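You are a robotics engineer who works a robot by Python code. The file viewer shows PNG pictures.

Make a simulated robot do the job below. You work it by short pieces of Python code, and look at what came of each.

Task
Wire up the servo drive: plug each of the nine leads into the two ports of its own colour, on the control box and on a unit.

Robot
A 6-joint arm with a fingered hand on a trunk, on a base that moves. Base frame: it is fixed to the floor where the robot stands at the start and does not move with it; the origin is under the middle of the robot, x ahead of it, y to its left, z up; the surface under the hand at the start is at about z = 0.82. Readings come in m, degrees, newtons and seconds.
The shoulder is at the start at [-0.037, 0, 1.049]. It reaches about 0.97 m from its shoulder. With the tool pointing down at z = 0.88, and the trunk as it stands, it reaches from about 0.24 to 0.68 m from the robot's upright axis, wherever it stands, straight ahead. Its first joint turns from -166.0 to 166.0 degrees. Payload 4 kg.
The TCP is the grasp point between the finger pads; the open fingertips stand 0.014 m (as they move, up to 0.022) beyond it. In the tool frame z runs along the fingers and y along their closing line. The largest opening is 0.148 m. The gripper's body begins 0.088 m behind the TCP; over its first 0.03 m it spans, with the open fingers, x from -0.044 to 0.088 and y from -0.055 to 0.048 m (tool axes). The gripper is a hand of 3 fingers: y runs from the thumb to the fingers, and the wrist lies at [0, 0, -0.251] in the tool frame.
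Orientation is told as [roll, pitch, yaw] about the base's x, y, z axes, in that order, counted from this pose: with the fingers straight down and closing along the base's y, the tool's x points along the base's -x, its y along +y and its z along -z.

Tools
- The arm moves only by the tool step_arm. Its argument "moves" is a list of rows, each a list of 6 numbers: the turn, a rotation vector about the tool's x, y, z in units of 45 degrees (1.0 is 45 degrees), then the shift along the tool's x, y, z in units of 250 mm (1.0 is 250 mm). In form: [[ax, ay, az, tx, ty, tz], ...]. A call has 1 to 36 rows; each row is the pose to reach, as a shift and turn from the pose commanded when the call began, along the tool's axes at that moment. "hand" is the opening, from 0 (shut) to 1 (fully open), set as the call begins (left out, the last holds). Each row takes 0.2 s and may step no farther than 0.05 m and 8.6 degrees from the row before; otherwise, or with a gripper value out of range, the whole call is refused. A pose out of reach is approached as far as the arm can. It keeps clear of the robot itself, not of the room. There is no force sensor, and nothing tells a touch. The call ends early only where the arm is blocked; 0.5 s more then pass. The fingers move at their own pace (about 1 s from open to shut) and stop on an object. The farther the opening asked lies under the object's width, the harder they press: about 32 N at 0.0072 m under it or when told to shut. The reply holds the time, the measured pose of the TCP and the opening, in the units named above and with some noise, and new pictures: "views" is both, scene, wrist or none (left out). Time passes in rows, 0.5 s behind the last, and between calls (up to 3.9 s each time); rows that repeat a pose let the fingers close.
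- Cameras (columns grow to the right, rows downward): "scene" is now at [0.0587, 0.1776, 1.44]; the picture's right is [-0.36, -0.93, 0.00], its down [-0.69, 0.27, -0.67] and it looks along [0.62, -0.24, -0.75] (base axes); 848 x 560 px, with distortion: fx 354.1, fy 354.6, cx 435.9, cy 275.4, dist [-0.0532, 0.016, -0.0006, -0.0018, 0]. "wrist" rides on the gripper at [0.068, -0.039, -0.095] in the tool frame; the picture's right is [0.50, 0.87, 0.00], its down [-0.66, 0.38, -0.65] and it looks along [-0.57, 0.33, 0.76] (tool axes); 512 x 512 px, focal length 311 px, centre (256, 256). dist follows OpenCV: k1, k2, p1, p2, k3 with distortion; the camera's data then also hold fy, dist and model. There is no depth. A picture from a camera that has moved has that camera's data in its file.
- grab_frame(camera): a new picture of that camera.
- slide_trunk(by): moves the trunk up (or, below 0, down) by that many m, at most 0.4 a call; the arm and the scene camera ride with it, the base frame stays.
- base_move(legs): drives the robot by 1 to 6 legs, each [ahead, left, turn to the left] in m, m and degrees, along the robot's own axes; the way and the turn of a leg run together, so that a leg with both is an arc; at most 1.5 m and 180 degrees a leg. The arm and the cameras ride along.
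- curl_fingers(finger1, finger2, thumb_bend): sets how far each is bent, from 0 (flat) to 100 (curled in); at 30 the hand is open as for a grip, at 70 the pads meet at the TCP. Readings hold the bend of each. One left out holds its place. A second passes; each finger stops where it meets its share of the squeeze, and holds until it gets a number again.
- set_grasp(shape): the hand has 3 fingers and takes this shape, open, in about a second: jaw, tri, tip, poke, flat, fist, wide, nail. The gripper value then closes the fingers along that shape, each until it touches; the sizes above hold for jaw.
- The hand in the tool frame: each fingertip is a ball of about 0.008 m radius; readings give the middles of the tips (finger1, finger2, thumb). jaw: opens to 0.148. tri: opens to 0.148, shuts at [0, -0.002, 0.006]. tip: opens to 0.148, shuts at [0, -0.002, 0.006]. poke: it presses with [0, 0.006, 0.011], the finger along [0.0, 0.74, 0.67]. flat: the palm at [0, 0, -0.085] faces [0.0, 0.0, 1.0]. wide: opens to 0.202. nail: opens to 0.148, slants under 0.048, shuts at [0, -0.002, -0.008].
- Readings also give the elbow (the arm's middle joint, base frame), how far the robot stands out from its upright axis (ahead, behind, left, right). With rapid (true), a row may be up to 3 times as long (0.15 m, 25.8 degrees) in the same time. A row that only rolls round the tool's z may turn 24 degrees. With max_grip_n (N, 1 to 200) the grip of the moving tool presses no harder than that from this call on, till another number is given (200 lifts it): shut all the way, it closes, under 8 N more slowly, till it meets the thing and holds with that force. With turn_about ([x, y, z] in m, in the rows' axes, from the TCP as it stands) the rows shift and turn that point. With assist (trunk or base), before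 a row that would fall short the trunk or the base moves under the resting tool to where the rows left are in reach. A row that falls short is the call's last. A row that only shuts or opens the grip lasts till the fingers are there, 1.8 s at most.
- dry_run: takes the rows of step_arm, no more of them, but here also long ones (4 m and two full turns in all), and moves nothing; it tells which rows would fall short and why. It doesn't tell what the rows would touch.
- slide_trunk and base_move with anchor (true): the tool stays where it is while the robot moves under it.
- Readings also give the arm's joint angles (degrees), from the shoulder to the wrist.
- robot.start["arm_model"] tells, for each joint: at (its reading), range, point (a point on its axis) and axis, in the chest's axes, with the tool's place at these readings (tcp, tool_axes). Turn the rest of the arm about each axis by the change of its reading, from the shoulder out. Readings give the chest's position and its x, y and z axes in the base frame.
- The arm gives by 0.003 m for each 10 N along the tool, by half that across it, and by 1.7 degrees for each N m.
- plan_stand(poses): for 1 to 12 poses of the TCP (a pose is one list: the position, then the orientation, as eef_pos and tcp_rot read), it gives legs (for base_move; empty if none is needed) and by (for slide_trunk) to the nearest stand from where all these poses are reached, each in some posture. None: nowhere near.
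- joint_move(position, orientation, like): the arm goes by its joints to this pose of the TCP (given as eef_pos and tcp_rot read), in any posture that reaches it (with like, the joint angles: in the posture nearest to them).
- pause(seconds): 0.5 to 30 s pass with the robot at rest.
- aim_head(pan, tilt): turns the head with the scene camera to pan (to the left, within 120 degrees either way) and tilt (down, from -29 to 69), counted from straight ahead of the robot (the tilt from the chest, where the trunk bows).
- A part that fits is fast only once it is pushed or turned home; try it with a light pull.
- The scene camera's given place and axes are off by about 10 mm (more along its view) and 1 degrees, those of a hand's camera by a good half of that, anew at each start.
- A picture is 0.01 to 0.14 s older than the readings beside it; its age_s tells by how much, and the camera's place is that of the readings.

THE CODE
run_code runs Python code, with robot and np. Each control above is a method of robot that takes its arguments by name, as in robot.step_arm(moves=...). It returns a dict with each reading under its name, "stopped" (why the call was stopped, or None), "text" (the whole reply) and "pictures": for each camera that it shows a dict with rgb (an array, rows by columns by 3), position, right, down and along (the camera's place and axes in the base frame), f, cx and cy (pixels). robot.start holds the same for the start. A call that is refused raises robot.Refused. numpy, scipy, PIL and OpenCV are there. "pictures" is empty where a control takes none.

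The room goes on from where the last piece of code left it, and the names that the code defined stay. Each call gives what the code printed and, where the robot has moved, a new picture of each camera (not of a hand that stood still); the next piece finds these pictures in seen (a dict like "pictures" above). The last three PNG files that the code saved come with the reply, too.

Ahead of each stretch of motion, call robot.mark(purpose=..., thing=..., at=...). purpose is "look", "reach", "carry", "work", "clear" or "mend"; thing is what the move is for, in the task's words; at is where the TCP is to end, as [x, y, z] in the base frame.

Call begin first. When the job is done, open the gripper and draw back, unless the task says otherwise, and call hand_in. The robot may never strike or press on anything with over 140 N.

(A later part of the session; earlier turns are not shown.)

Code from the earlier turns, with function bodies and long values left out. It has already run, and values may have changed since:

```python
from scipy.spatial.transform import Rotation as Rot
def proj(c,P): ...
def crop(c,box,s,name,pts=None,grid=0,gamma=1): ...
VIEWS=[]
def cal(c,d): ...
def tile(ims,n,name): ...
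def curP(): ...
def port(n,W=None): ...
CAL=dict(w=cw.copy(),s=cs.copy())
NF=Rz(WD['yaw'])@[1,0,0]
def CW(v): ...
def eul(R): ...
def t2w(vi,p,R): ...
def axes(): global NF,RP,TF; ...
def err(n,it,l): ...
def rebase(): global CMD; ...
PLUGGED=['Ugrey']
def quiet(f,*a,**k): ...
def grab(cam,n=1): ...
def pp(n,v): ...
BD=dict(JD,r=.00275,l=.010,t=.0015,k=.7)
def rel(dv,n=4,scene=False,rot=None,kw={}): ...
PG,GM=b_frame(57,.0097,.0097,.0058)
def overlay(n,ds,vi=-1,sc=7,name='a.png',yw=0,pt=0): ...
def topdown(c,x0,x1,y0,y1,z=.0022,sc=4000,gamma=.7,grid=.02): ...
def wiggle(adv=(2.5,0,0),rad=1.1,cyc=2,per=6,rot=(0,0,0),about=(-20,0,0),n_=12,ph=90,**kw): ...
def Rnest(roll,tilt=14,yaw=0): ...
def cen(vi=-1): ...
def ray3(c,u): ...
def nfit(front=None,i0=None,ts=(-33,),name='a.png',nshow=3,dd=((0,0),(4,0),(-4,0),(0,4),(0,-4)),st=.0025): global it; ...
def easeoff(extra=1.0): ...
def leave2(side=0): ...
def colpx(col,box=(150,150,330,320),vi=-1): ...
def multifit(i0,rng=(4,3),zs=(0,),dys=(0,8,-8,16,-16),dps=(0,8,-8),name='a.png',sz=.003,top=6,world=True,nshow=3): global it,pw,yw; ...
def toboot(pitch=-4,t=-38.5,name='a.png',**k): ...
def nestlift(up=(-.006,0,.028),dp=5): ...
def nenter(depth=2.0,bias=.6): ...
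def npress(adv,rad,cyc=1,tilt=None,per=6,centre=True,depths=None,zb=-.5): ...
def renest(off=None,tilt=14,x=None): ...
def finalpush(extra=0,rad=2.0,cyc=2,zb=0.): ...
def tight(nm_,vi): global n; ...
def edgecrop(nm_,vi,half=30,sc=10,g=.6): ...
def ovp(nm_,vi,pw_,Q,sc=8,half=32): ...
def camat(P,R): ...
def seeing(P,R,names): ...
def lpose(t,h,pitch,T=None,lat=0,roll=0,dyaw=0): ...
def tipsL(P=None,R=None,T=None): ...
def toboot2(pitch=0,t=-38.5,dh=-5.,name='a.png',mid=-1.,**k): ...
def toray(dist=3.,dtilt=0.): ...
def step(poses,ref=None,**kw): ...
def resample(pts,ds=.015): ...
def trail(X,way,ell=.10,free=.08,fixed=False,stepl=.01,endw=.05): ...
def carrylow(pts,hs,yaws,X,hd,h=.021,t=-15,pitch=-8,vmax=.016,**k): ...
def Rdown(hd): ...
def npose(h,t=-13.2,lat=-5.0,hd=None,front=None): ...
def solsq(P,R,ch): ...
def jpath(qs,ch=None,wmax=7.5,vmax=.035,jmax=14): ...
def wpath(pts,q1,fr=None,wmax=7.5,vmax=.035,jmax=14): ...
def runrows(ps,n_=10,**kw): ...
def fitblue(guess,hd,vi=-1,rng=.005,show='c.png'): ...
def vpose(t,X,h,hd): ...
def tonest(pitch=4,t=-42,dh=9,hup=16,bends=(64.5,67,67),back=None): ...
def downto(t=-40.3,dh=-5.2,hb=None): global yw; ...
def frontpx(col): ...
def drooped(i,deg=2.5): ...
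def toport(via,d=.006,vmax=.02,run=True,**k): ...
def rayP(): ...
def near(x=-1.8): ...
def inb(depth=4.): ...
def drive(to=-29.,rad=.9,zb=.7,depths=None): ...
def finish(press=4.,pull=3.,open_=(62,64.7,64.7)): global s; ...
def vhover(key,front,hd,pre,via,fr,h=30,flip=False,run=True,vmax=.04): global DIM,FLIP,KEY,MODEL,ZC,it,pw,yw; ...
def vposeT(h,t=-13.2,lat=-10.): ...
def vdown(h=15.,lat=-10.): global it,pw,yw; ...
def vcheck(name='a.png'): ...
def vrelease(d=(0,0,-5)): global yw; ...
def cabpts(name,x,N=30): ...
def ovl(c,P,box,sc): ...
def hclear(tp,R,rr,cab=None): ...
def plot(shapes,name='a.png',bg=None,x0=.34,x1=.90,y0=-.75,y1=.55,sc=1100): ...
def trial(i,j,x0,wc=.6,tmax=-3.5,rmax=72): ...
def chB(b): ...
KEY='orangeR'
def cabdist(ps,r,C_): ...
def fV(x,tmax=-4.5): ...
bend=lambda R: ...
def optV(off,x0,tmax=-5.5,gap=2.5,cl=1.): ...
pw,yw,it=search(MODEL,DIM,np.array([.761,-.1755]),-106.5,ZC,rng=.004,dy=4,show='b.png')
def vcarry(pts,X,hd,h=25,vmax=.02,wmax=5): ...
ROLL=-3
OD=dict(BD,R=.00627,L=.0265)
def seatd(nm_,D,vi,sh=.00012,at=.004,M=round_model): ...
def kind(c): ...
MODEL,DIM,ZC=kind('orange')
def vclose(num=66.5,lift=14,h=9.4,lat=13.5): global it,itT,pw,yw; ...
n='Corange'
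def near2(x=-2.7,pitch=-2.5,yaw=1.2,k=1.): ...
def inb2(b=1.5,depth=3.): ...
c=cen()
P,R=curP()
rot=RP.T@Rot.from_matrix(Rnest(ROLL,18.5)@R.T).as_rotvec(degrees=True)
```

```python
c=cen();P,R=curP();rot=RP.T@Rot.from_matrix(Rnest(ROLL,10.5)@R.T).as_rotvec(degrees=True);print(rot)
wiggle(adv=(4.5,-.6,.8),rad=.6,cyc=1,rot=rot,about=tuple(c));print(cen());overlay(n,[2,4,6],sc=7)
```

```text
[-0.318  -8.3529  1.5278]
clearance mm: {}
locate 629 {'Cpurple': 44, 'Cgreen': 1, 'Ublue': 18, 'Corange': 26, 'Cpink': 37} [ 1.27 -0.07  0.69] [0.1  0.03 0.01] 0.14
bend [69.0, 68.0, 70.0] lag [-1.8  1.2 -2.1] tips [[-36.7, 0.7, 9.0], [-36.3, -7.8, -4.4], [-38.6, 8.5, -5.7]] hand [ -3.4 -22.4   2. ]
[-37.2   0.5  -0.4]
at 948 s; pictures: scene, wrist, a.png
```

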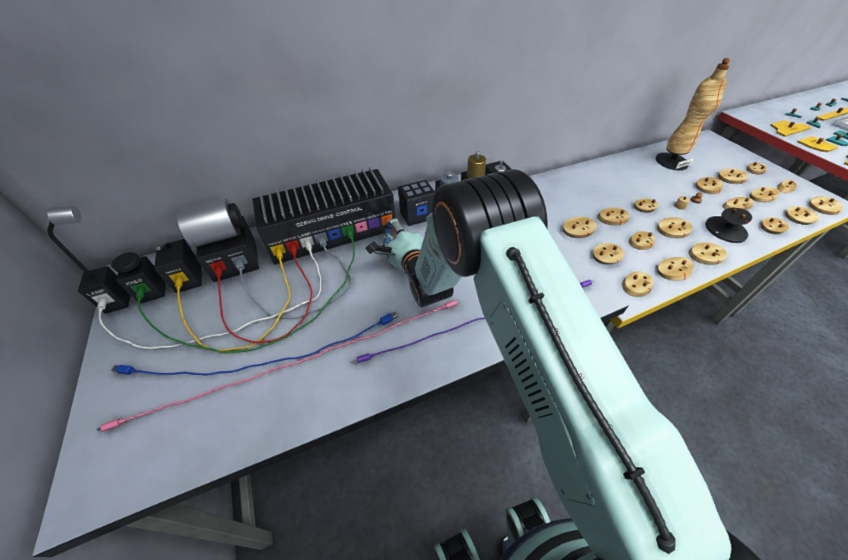

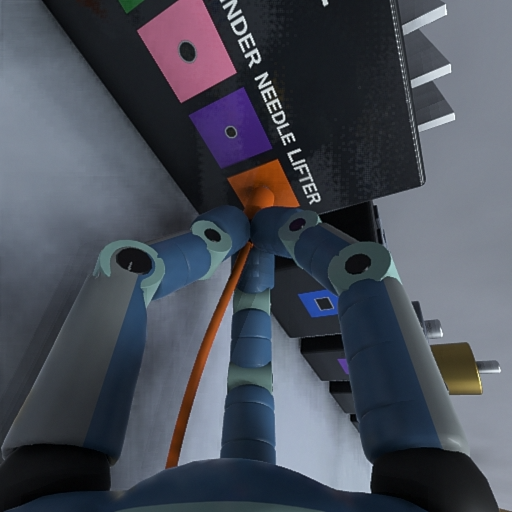

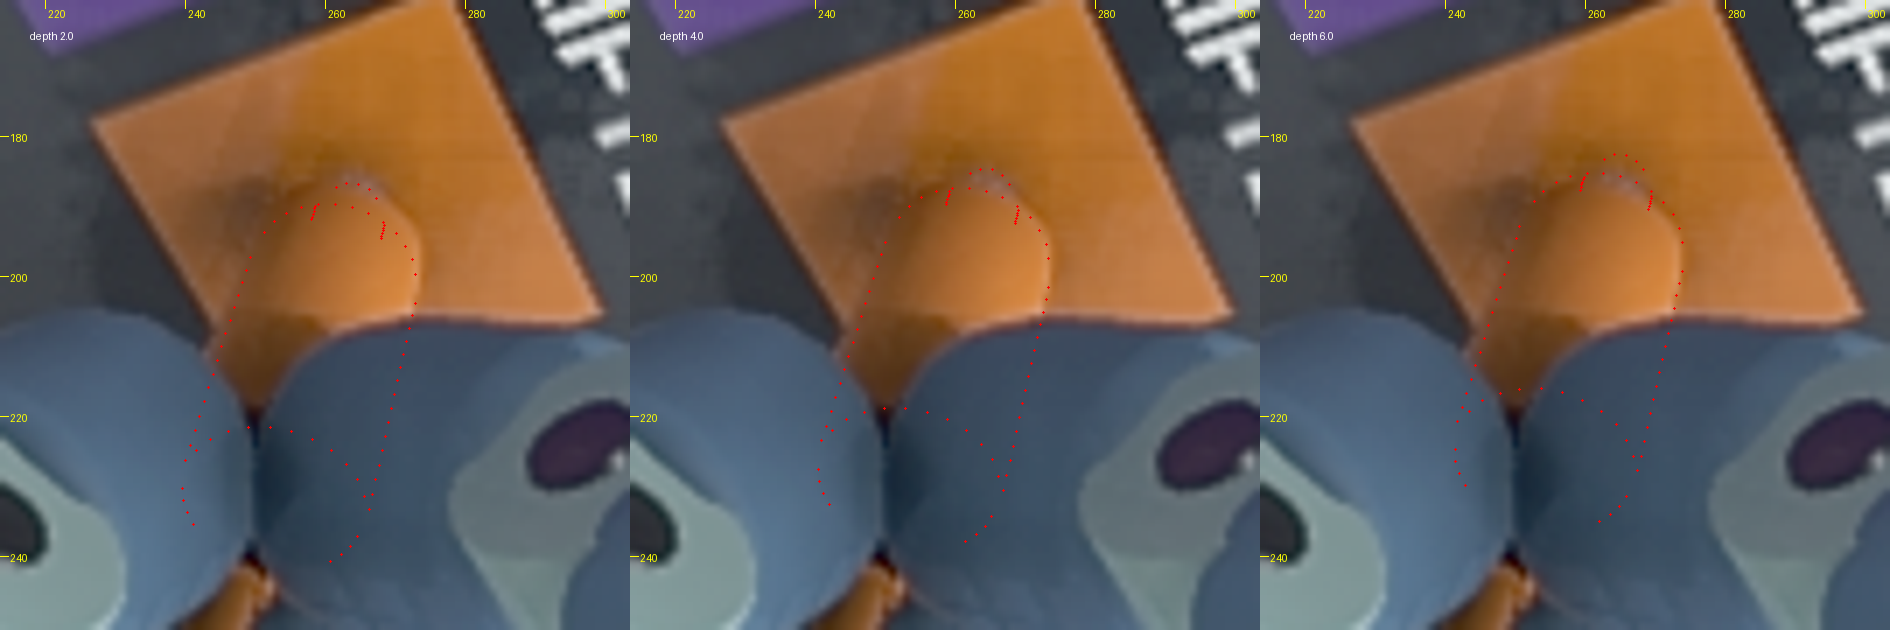

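```python
c=cen();wiggle(adv=(10.5,-.3,.9),rad=.9,cyc=2,about=tuple(c));print(cen());overlay(n,[6.7,7.7,8.7],sc=7)
```

```text
clearance mm: {}
locate 630 {'Cpurple': 44, 'Cgreen': 4, 'Ublue': 22, 'Corange': 21, 'Cpink': 40} [ 0.36 -2.06  0.7 ] [ 0.1   0.06 -0.04] 0.14
bend [70.0, 69.0, 70.0] lag [-5.5  1.  -0.2] tips [[-29.7, 2.7, 9.8], [-31.8, -7.7, -3.3], [-30.6, 9.6, -4.2]] hand [ -3.4 -22.6   2. ]
[-30.7   1.5   0.8]
at 951 s; pictures: scene, wrist, a.png
```

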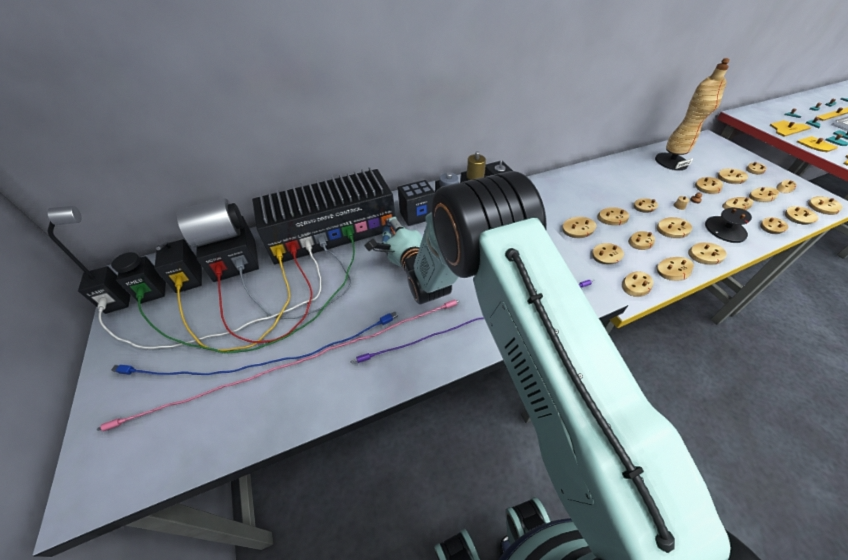

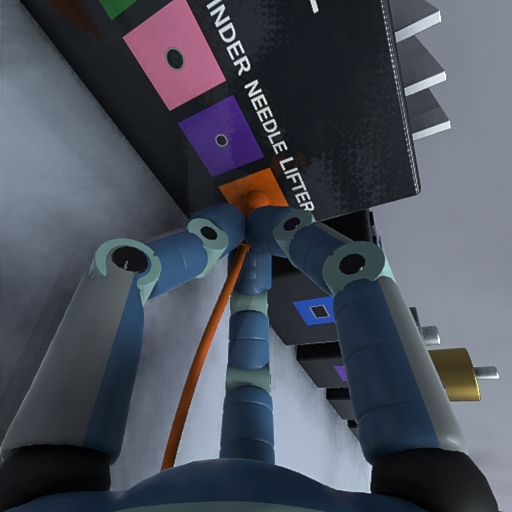

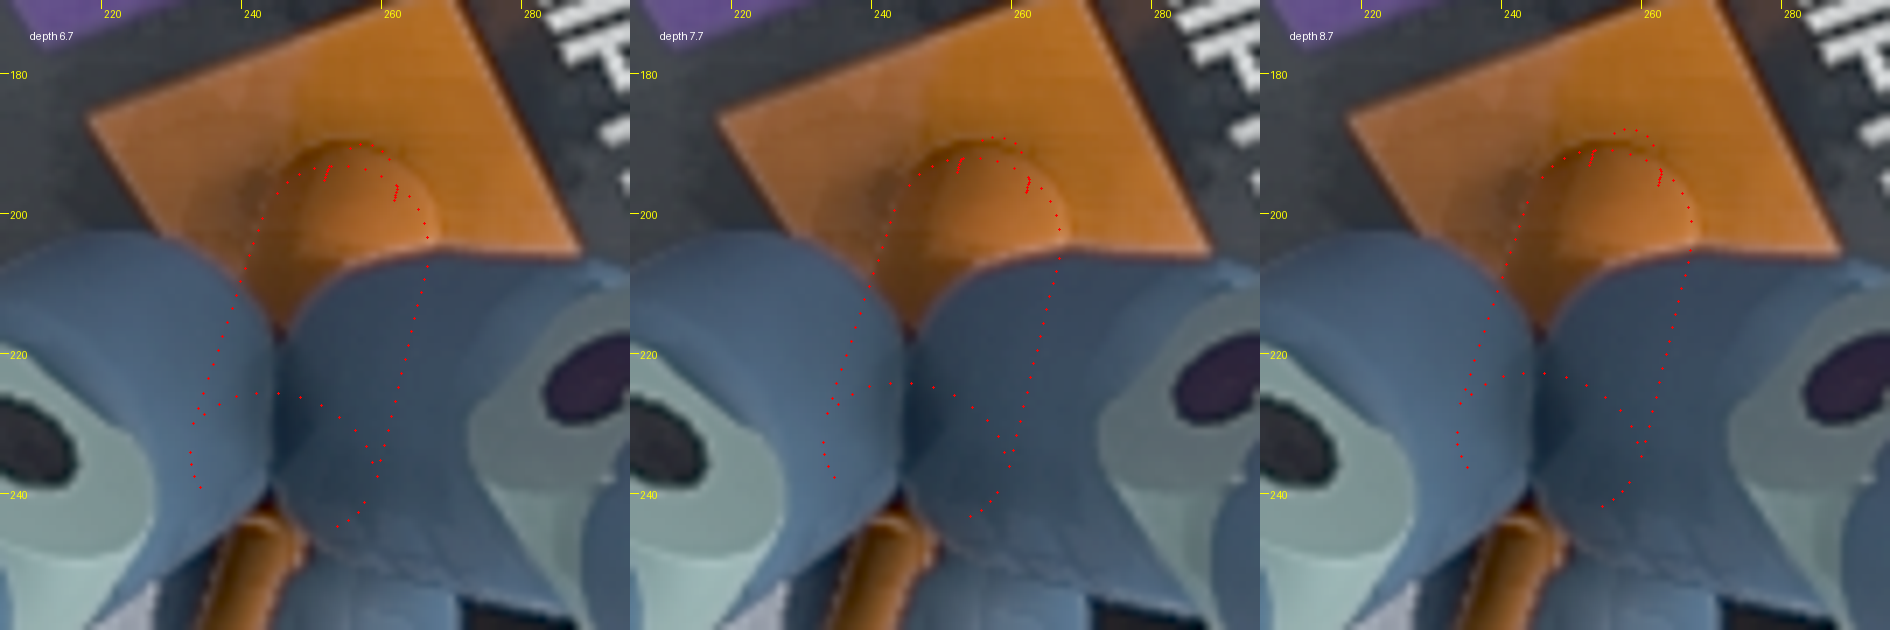

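```python
finish(press=3.);seatd(n,OD,len(VIEWS)-1);seatd(n,BD,len(VIEWS)-1);seatd('Uorange',BD,610)
ims=[]
for nm_,vi in (('Ured',430),('Cred',482),('Uorange',610),('Corange',len(VIEWS)-1)):
    c=CW(VIEWS[vi]);m=proj(c,port(nm_)-NF*.012);im=crop(c,(m[0]-38,m[1]-38,m[0]+38,m[1]+45),6,None,gamma=.6,grid=200);ims.append(im)
tile(ims,4,'b.png')
```

```text
clearance mm: {}
locate 631 {'Cpurple': 44, 'Cgreen': 5, 'Ublue': 20, 'Corange': 21, 'Cpink': 42} [0.91 0.14 1.15] [0.1  0.01 0.04] 0.16
bend [70.0, 68.0, 70.0] lag [-6.8  2.8 -0.6] tips [[-29.7, 4.5, 8.9], [-30.3, -8.9, -1.9], [-30.1, 8.4, -3.0]] hand [ -3.4 -22.3   2.2]
ring [-30.    1.3   1.3]
locate 632 {'Cpurple': 44, 'Cgreen': 2, 'Ublue': 21, 'Corange': 24, 'Cpink': 38} [0.52 1.45 0.53] [ 0.15 -0.01  0.01] 0.16
moved [-2.15 -1.93 -0.27] asked [-9.8  0.   0. ] lag [ 0.9  0.8 -0.8] tips [[6.2, 4.1, 11.0], [0.5, -6.9, -1.8], [2.5, 7.3, -1.0]]
ring [-31.5   0.7   0.7]
locate 633 {'Cpurple': 44, 'Cgreen': 1, 'Ublue': 44, 'Corange': 22, 'Cpink': 37} [ 2.17 -0.7   0.33] [ 0.16  0.   -0.01] 0.13
bend [62.0, 64.0, 64.0] tips [[15.0, 0.7, 23.2], [-2.4, -16.2, -5.1], [-2.2, 17.6, -5.3]] lag [ 1.5  0.2 -1.1]
Corange 633 depth 9.51 [-0.2 -2.1  3.6] rear [-25.6  -1.6  -0.9] sc 49 0.27
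Corange 633 front face vs plate [(45, 1.09, [-1.9, 3.3]), (45, 0.98, [0.1, 3.9]), (44, 1.32, [-2.3, 3.9])]
Corange 633 front face vs plate [(48, 0.37, [-0.1, 3.2]), (48, 0.37, [-0.1, 3.2]), (48, 0.38, [-0.1, 3.2])]
Uorange 610 front face vs plate [(46, -0.5, [-2.3, -3.2]), (45, -0.53, [-2.3, -3.2]), (45, -0.54, [-2.3, -3.2])]
at 955 s; pictures: scene, wrist, a.png, b.png
```

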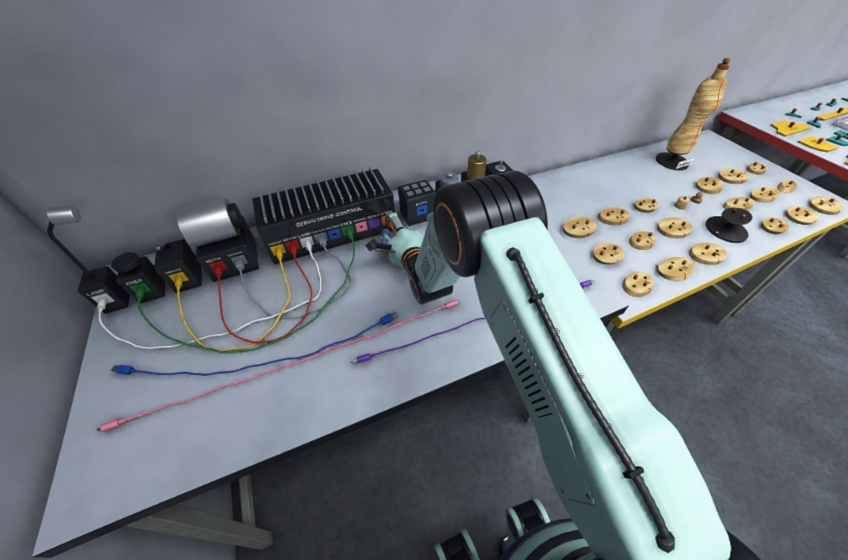

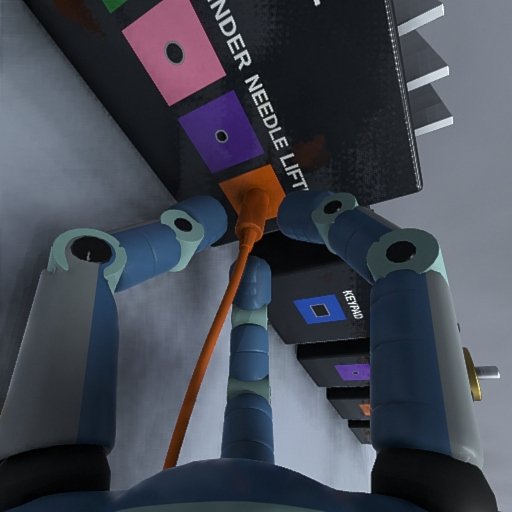

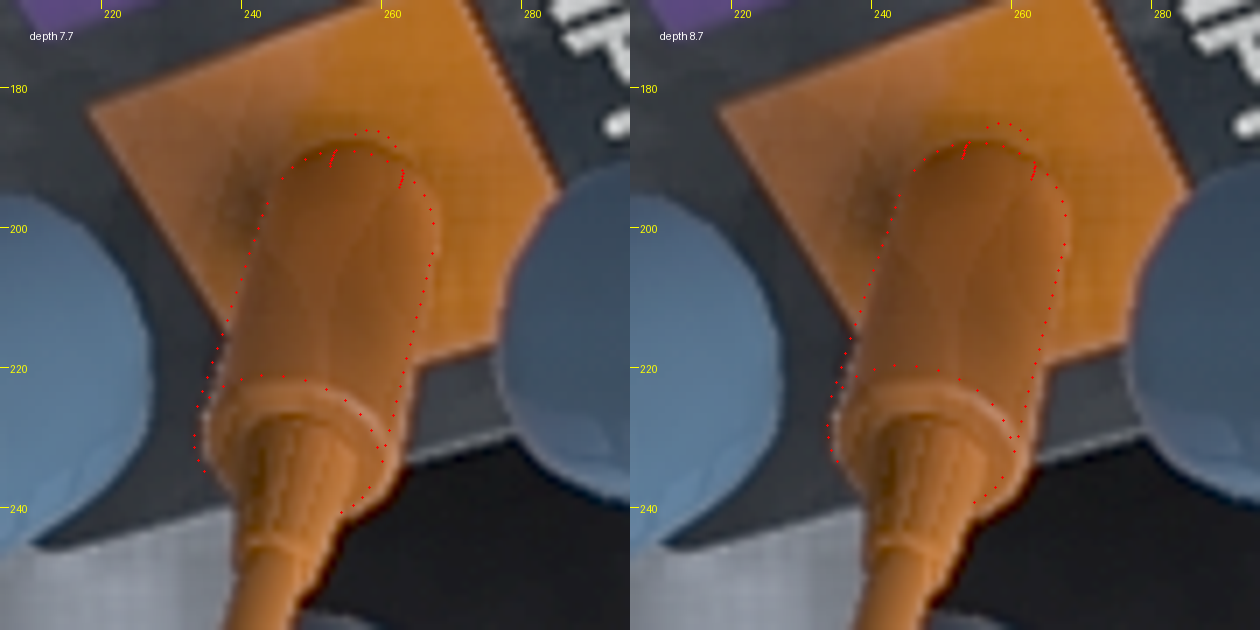

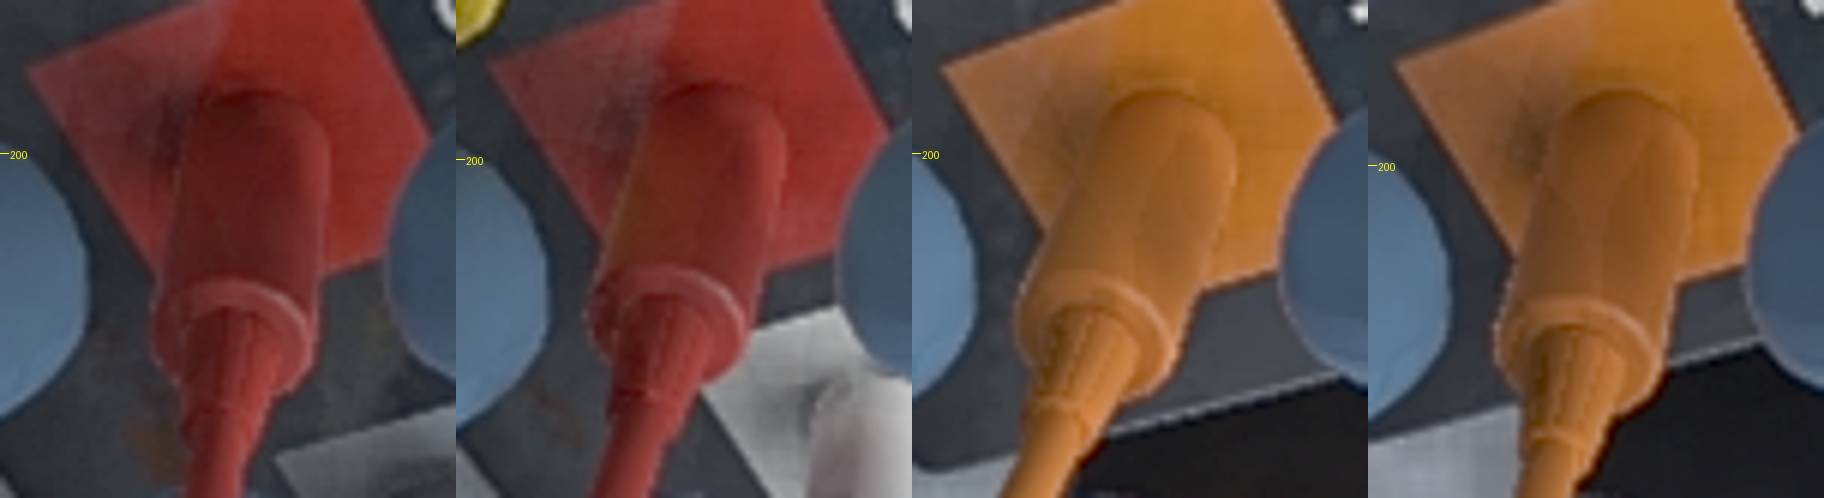

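```python
PLUGGED.append('Corange');ACTIVE=[]
print(eul(RP.T@curP()[1]@GM.T),VIEWS[-1]['r']['joint angles'])
topdown(CW(VIEWS[-1]),.55,.86,-.50,-.10,z=.003,sc=2400).save('b.png')
cs=cal(grab('scene',14),CAL['s']);topdown(cs,.42,.86,-.62,.06,z=.003,sc=2200).save('a.png')
```

```text
[ -3.4 -22.4   2.1] [-0.7, 57.7, 0.0, 88.8, -2.7, -54.9, 57.8]
at 955 s; pictures: b.png, a.png
```

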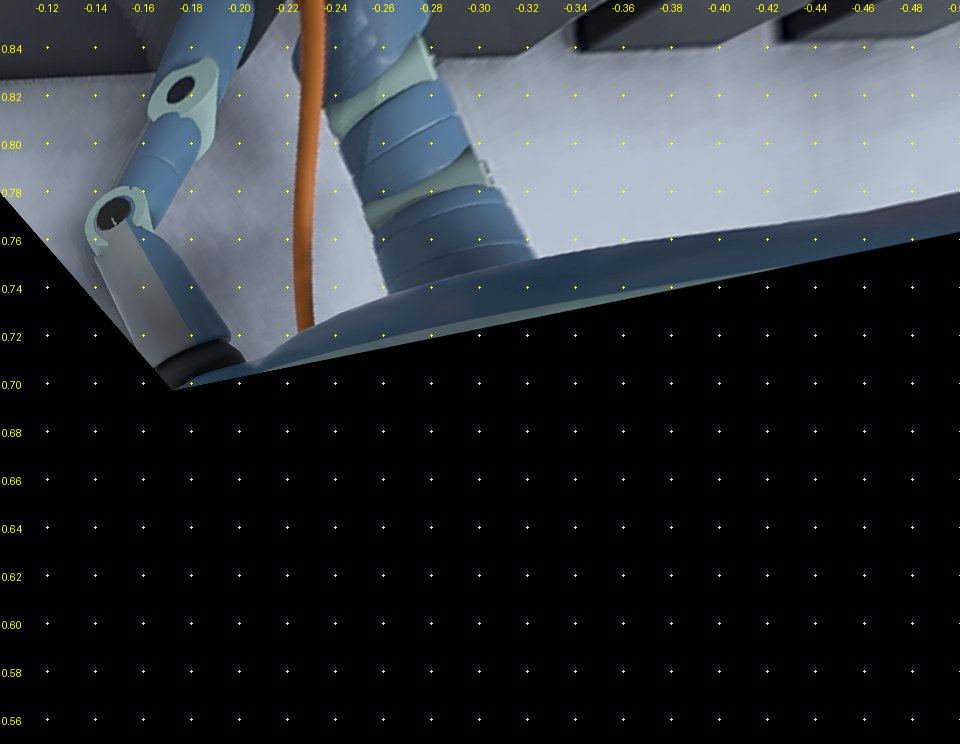

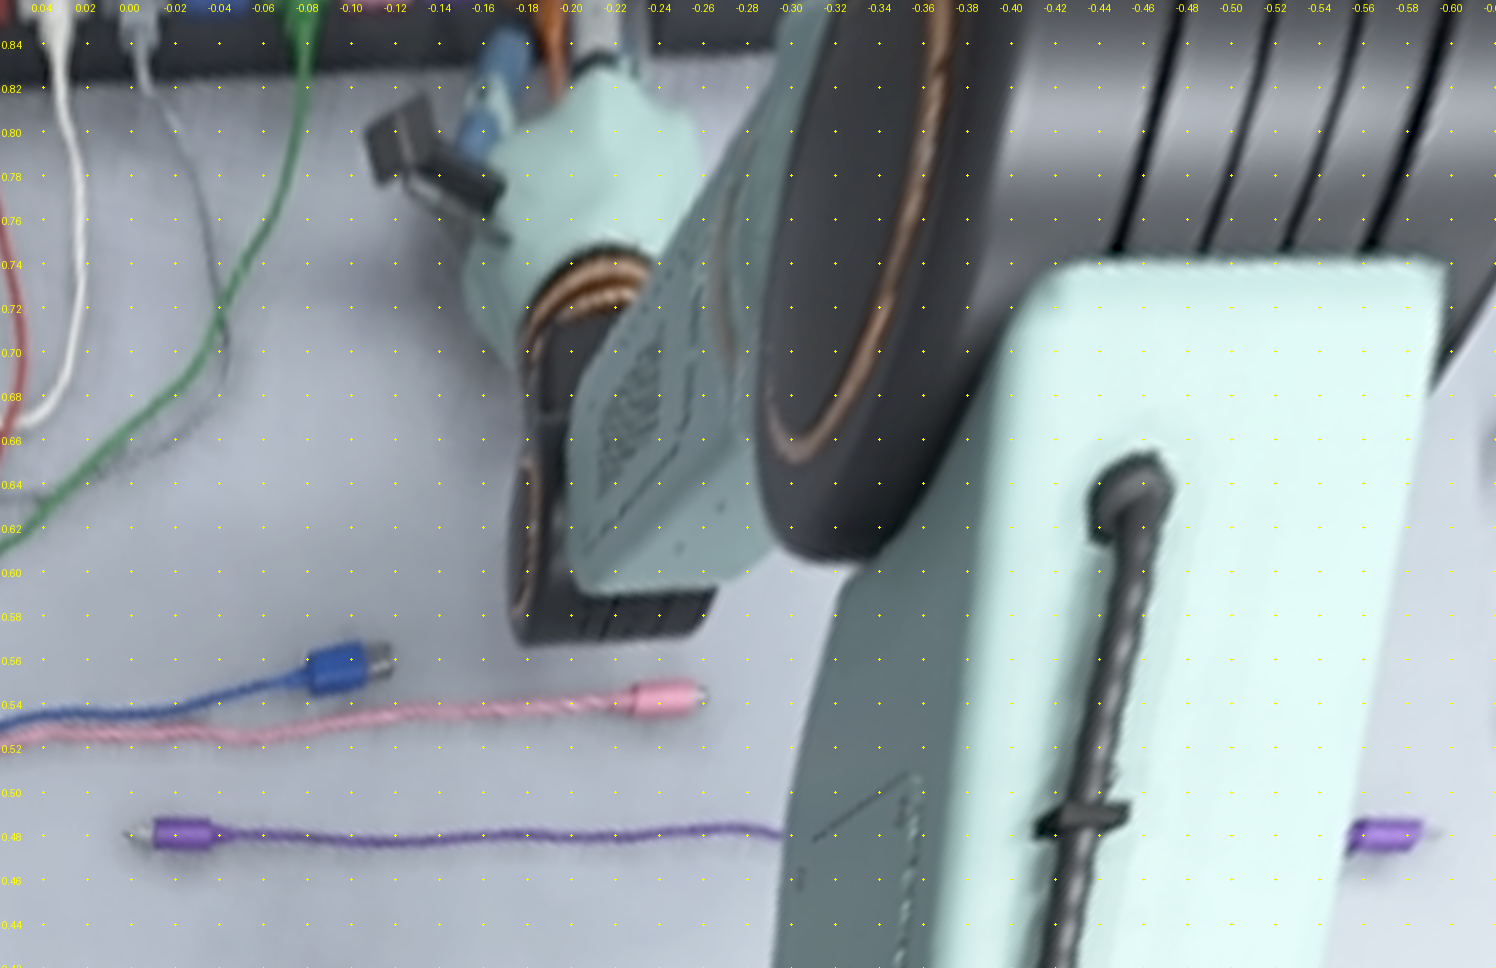

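```python
front=np.array([.4785,-.581]);pre=[p for p,_ in leave2(0)]
a=('purpleR',front,-89,pre,[np.array([.70,-.27,.945]),np.array([.54,-.49,.915])],[0,0,.04,.3,.8])
Q=vhover(*a,run=False);vhover(*a)
cs=cal(grab('scene',14),CAL['s']);topdown(cs,.42,.86,-.62,.06,z=.003,sc=2200).save('b.png')
```

```text
23 rows; q min [ -1.  25.  83.  -3. -55.  58.] max [ 39.  56. 109.   8.  47. 135.]
clearance mm: {'Corange': (4.1, 'thtip', 0)}
23 rows; q min [ -1.  25.  83.  -3. -55.  58.] max [ 39.  56. 109.   8.  47. 135.]
clearance mm: {'Corange': (4.1, 'thtip', 0)}
miss [-0.3  0.8 -2.9] [ 0.  -0.2 -0.1] [39.1, 43.1, 0.0, 83.6, 7.9, 46.6, 134.7] fingers [62.0, 64.0, 64.0] 0.0212 [[20.1, 10.8, 5.7], [-17.1, 9.0, 5.8], [0.9, -18.4, 5.8999999999999995]]
locate 635 {} [0. 0. 0.] [0. 0. 0.] None
bend [65.0, 67.0, 60.0] tips [[12.1, 0.9, 17.9], [0.1, -10.8, -1.5], [-4.0, 22.8, -6.7]] lag [-0.2  0.9 -2.6]
found [ 0.4787 -0.5792  0.8275] -90.5 off guess [0.2 1.8] -1.5 scores [44, 46, 44, 44, 44] med 0.23
[[  3.2 -17.9  21.2]
 [-22.4 -17.3  20.7]
 [-12.3  15.4  21.5]]
at 962 s; pictures: scene, wrist, a.png, b.png
```

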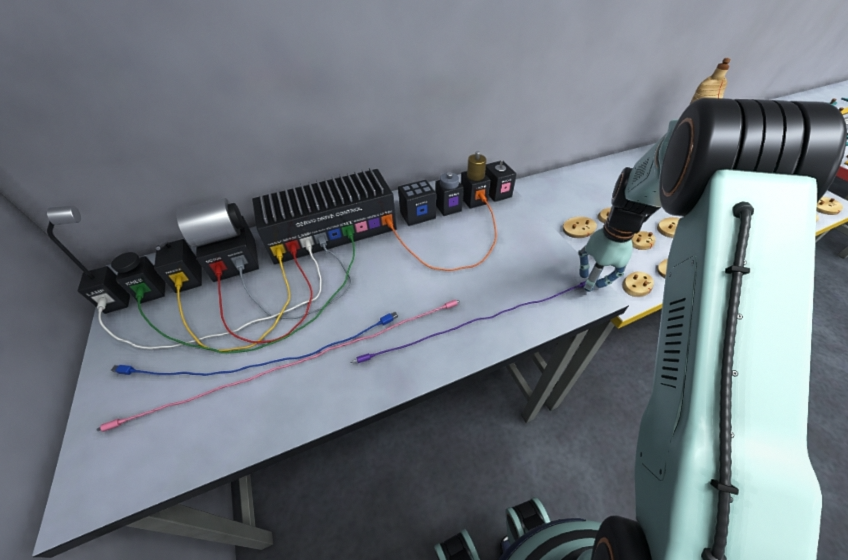

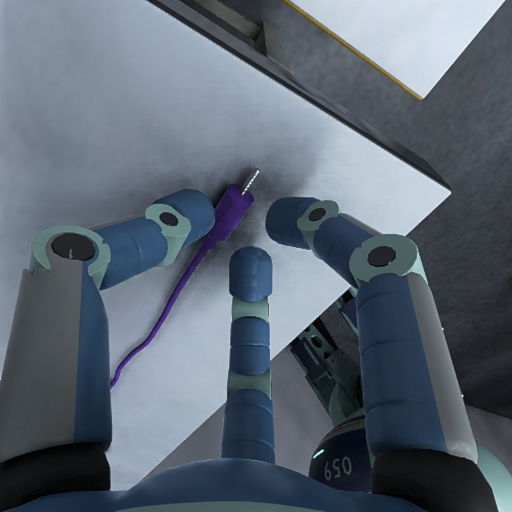

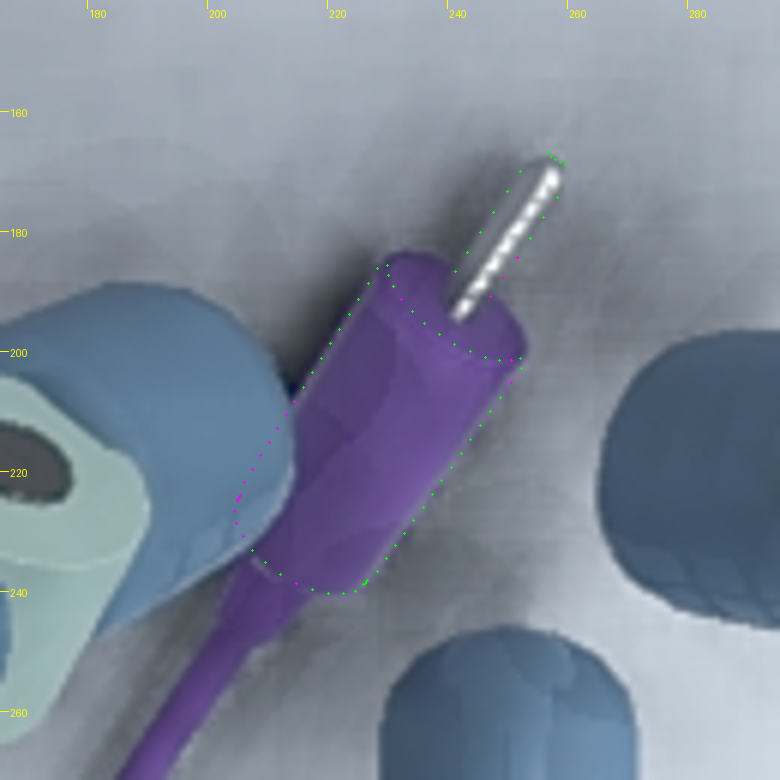

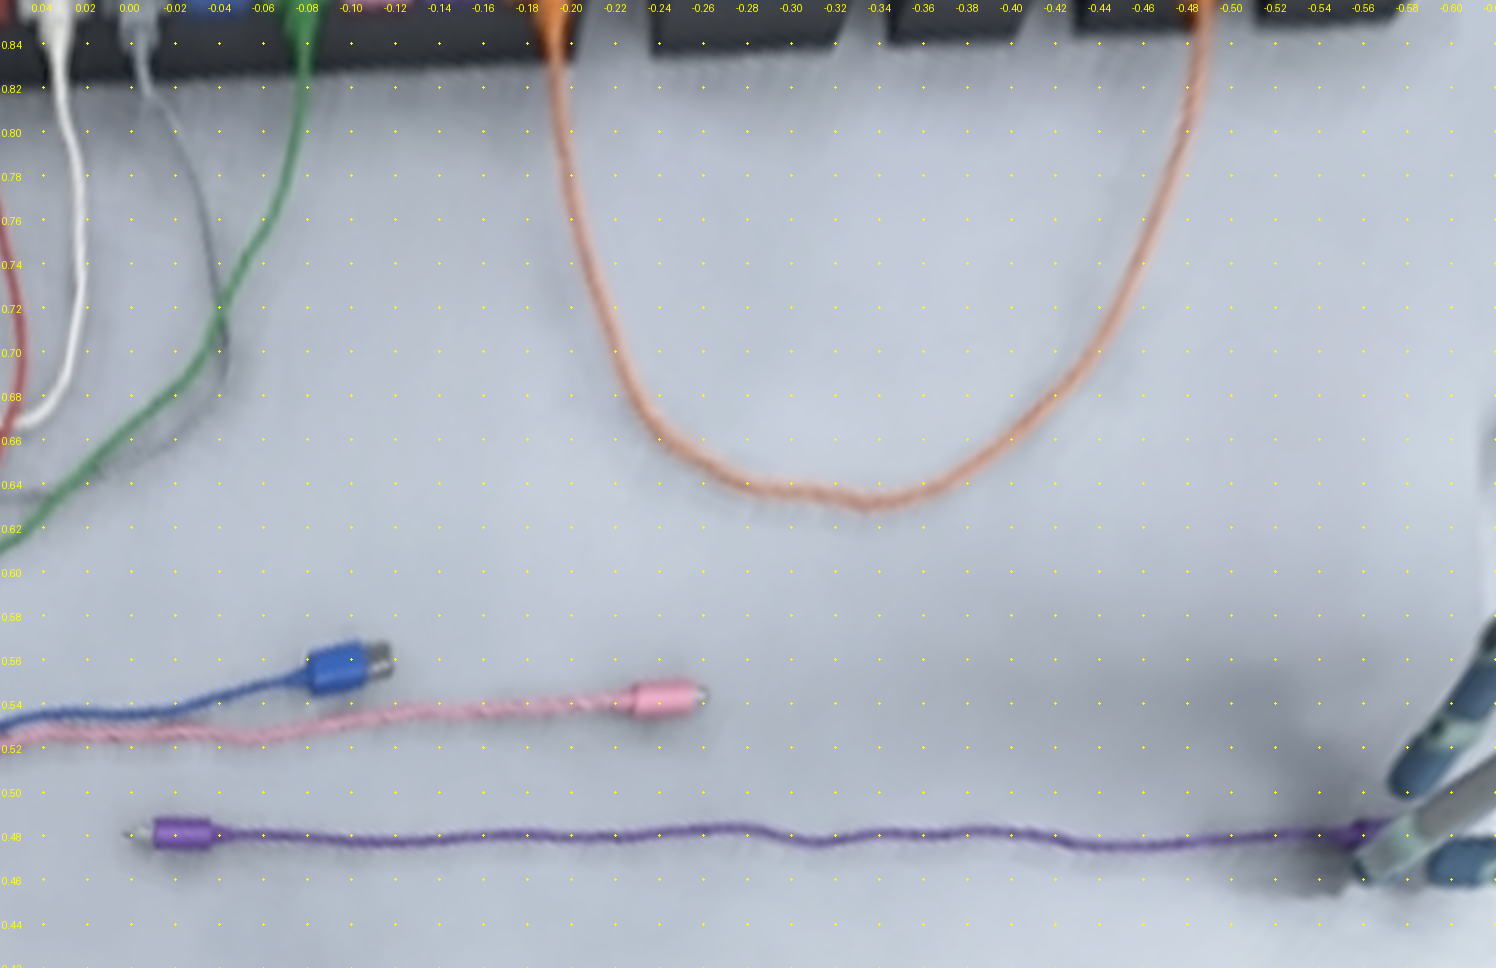

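```python
XP=resample(np.array([(.479,-.565),(.476,-.45),(.481,-.35),(.481,-.25),(.478,-.12),(.481,-.012)]));sh=[]
for way in ([(.53,-.53),(.59,-.44),(.638,-.35)],[(.53,-.52),(.58,-.42),(.638,-.33)],[(.52,-.5),(.56,-.40),(.64,-.36)],[(.52,-.5),(.55,-.38),(.58,-.335),(.638,-.33)],[(.52,-.5),(.55,-.36),(.58,-.30),(.642,-.30)]):
  for ell in (.10,.12):
    out=trail(XP,way,ell,free=.07);X=out[-1][1];print(way,ell,[round(a) for a,_ in out],X[X[:,0].argmin()].round(3),X[-1].round(3))
  sh.append(X)
plot(sh,'b.png',bg=cs,y1=.1,y0=-.62,x1=.86,sc=1600)
vdown(h=15.6)
```

```text
[(0.53, -0.53), (0.59, -0.44), (0.638, -0.35)] 0.1 [-37, 10, 32] [ 0.45  -0.301] [ 0.48  -0.005]
[(0.53, -0.53), (0.59, -0.44), (0.638, -0.35)] 0.12 [-46, 2, 26] [ 0.441 -0.29 ] [0.48  0.004]
[(0.53, -0.52), (0.58, -0.42), (0.638, -0.33)] 0.1 [-29, 20, 35] [ 0.443 -0.298] [ 0.48  -0.003]
[(0.53, -0.52), (0.58, -0.42), (0.638, -0.33)] 0.12 [-41, 9, 27] [ 0.434 -0.269] [0.481 0.01 ]
[(0.52, -0.5), (0.56, -0.4), (0.64, -0.36)] 0.1 [-18, 27, 18] [ 0.437 -0.293] [0.48 0.  ]
[(0.52, -0.5), (0.56, -0.4), (0.64, -0.36)] 0.12 [-38, 13, 8] [ 0.433 -0.254] [0.483 0.024]
[(0.52, -0.5), (0.55, -0.38), (0.58, -0.335), (0.638, -0.33)] 0.1 [-18, 37, 41, 23] [ 0.427 -0.274] [0.48  0.001]
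[(0.52, -0.5), (0.55, -0.38), (0.58, -0.335), (0.638, -0.33)] 0.12 [-38, 21, 28, 12] [ 0.417 -0.233] [0.488 0.026]
[(0.52, -0.5), (0.55, -0.36), (0.58, -0.3), (0.642, -0.3)] 0.1 [-18, 44, 50, 29] [ 0.423 -0.273] [0.48  0.001]
[(0.52, -0.5), (0.55, -0.36), (0.58, -0.3), (0.642, -0.3)] 0.12 [-38, 28, 38, 17] [ 0.409 -0.214] [0.49  0.025]
miss [-2.  -0.4  1. ] [0.1 0.  0.1] [38.8, 44.1, 0.0, 83.5, 7.8, 45.9, 136.4] fingers [68.0, 68.0, 60.0] 0.0186 [[10.0, 5.7, 6.1000000000000005], [-10.0, 6.5, 6.0], [0.4, -26.1, 6.1000000000000005]]
on table [ 0.4769 -0.5795  0.8275] -90.8 scores [56, 21, 58, 58, 58, 56, 58] sd [0.11 0.07] 0.2
[[ -3.  -15.9  10.5]
 [-23.  -16.8  10.6]
 [-12.8  15.8  10.5]]
at 963 s; pictures: scene, wrist, b.png, a.png
```

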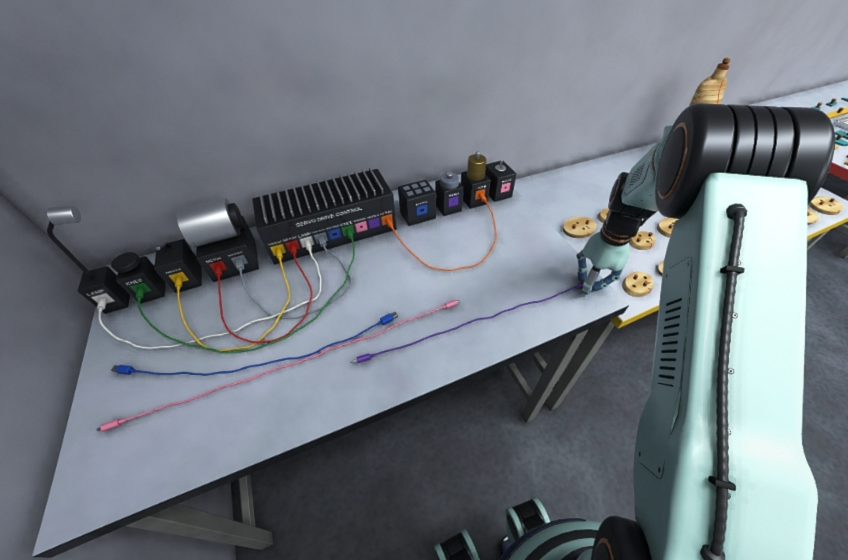

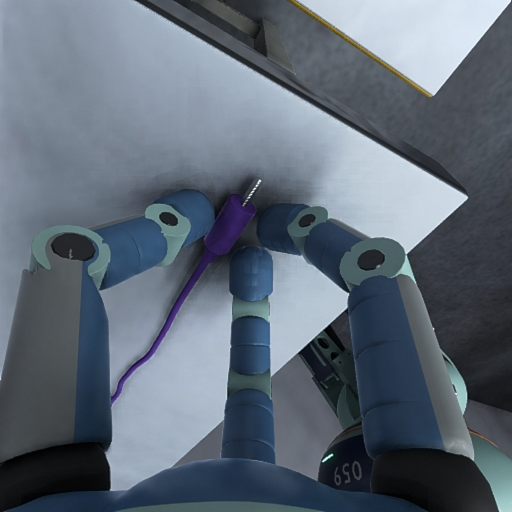

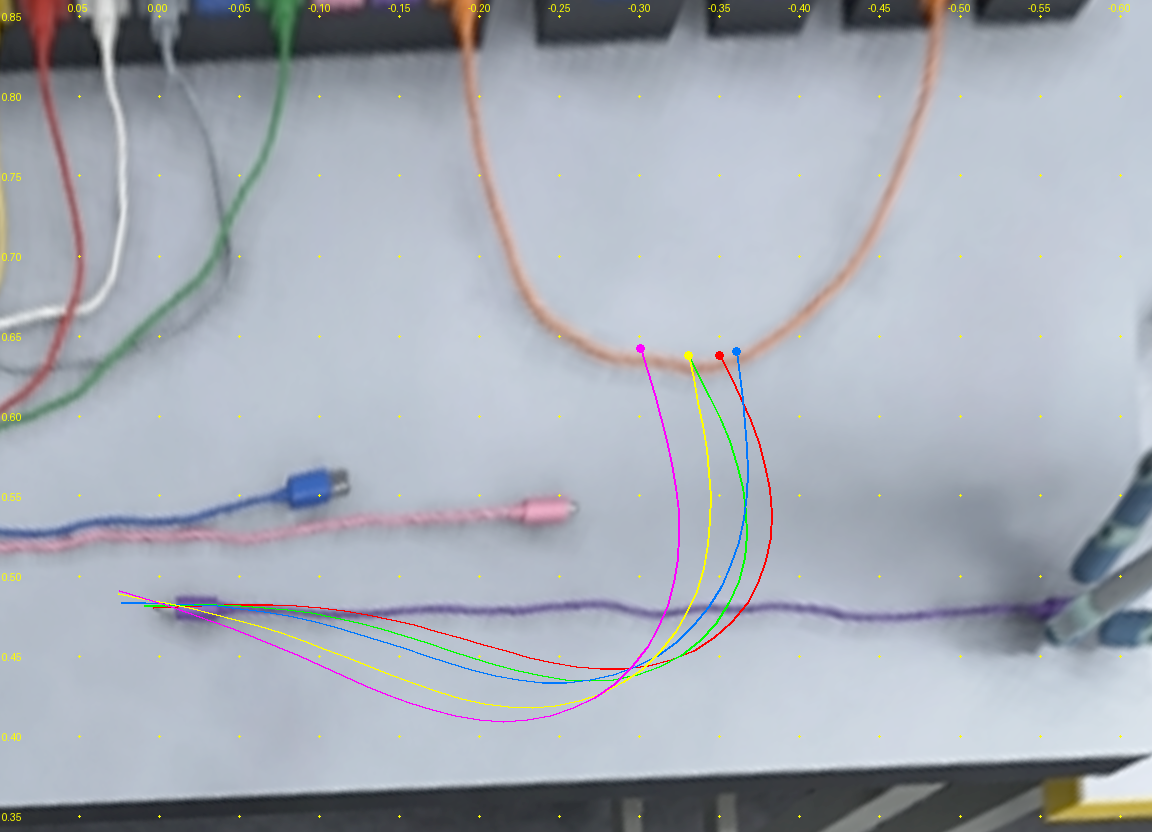

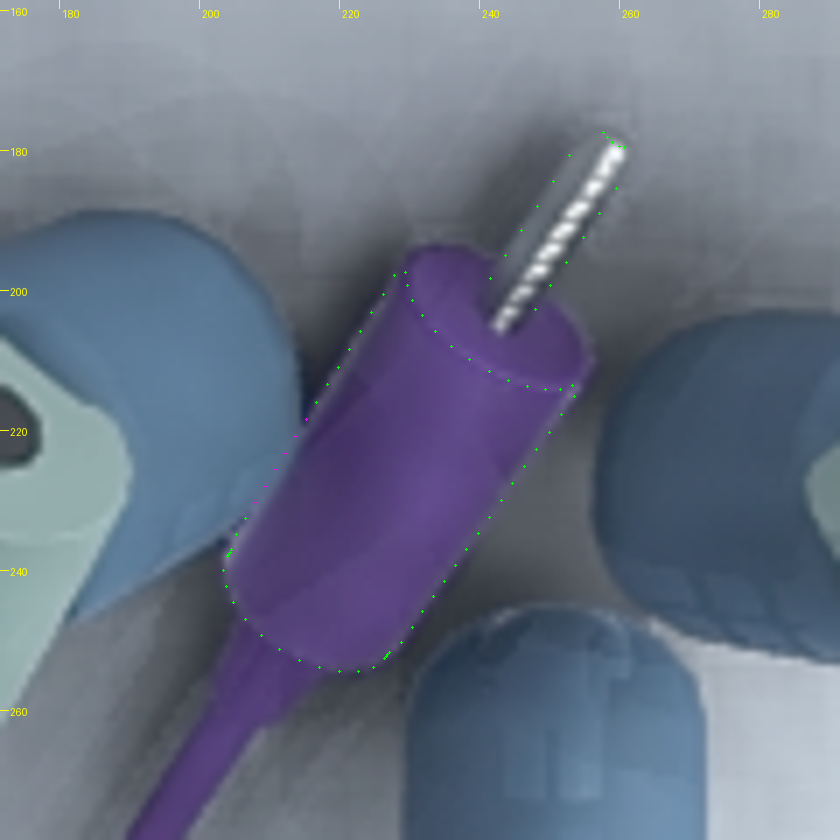

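```python
vclose(lat=14.)
```

```text
moved [-0.8  3.3 -0.8] asked [-0.3  2.4 -1.1] h [9.7 9.8 9.6]
locate 638 {} [0. 0. 0.] [0. 0. 0.] None
bend [68.0, 68.0, 65.0] tips [[9.7, -0.6, 13.8], [0.4, -11.4, -0.5], [-1.2, 17.1, -5.1]] lag [1.  0.5 0.7]
found [ 0.476  -0.5773  0.8275] -90.6 off guess [0.6 2.1] 0.2 scores [31, 34, 30, 31, 33] med 0.24
[[ -1.6 -12.4   9.7]
 [-21.8 -13.2   9.8]
 [-11.6  13.8   8.5]] [[0.0101, 0.0065, 0.0064], [-0.0101, 0.0073, 0.0064], [0.0001, -0.0197, 0.0076]]
gap 26.6
moved [-1.7 -0.7 12.7] asked [ 0  0 14] h [23.2 20.8 21.6]
34 0.16 axis [[475.6, -576.8, 20.5], [476.0, -558.8, 19.4], [476.4, -541.9, 18.4]] [ -0.   -3.4 -91.3] tips h [23.2 20.8 21.6]
33 0.19 axis [[474.9, -576.0, 19.4], [474.5, -558.0, 19.3], [474.0, -541.0, 19.1]] [ -0.   -0.5 -88.6] tips h [23.2 20.8 21.6]
639 G [ 9.2 11.8  9.4] [-39.2 -49.8  48.7] n 41 sc 34 med 0.16 f1,f2,th in plug [[-2.6, -12.1, 2.9], [-22.5, -11.7, 1.7], [-13.1, 11.6, 1.9]]
[68.0, 68.0, 66.0] [[0.0099, 0.0058, 0.0056], [-0.0099, 0.0051, 0.008], [-0.0001, -0.0181, 0.0072]]
at 966 s; pictures: scene, wrist, b.png, a.png
```

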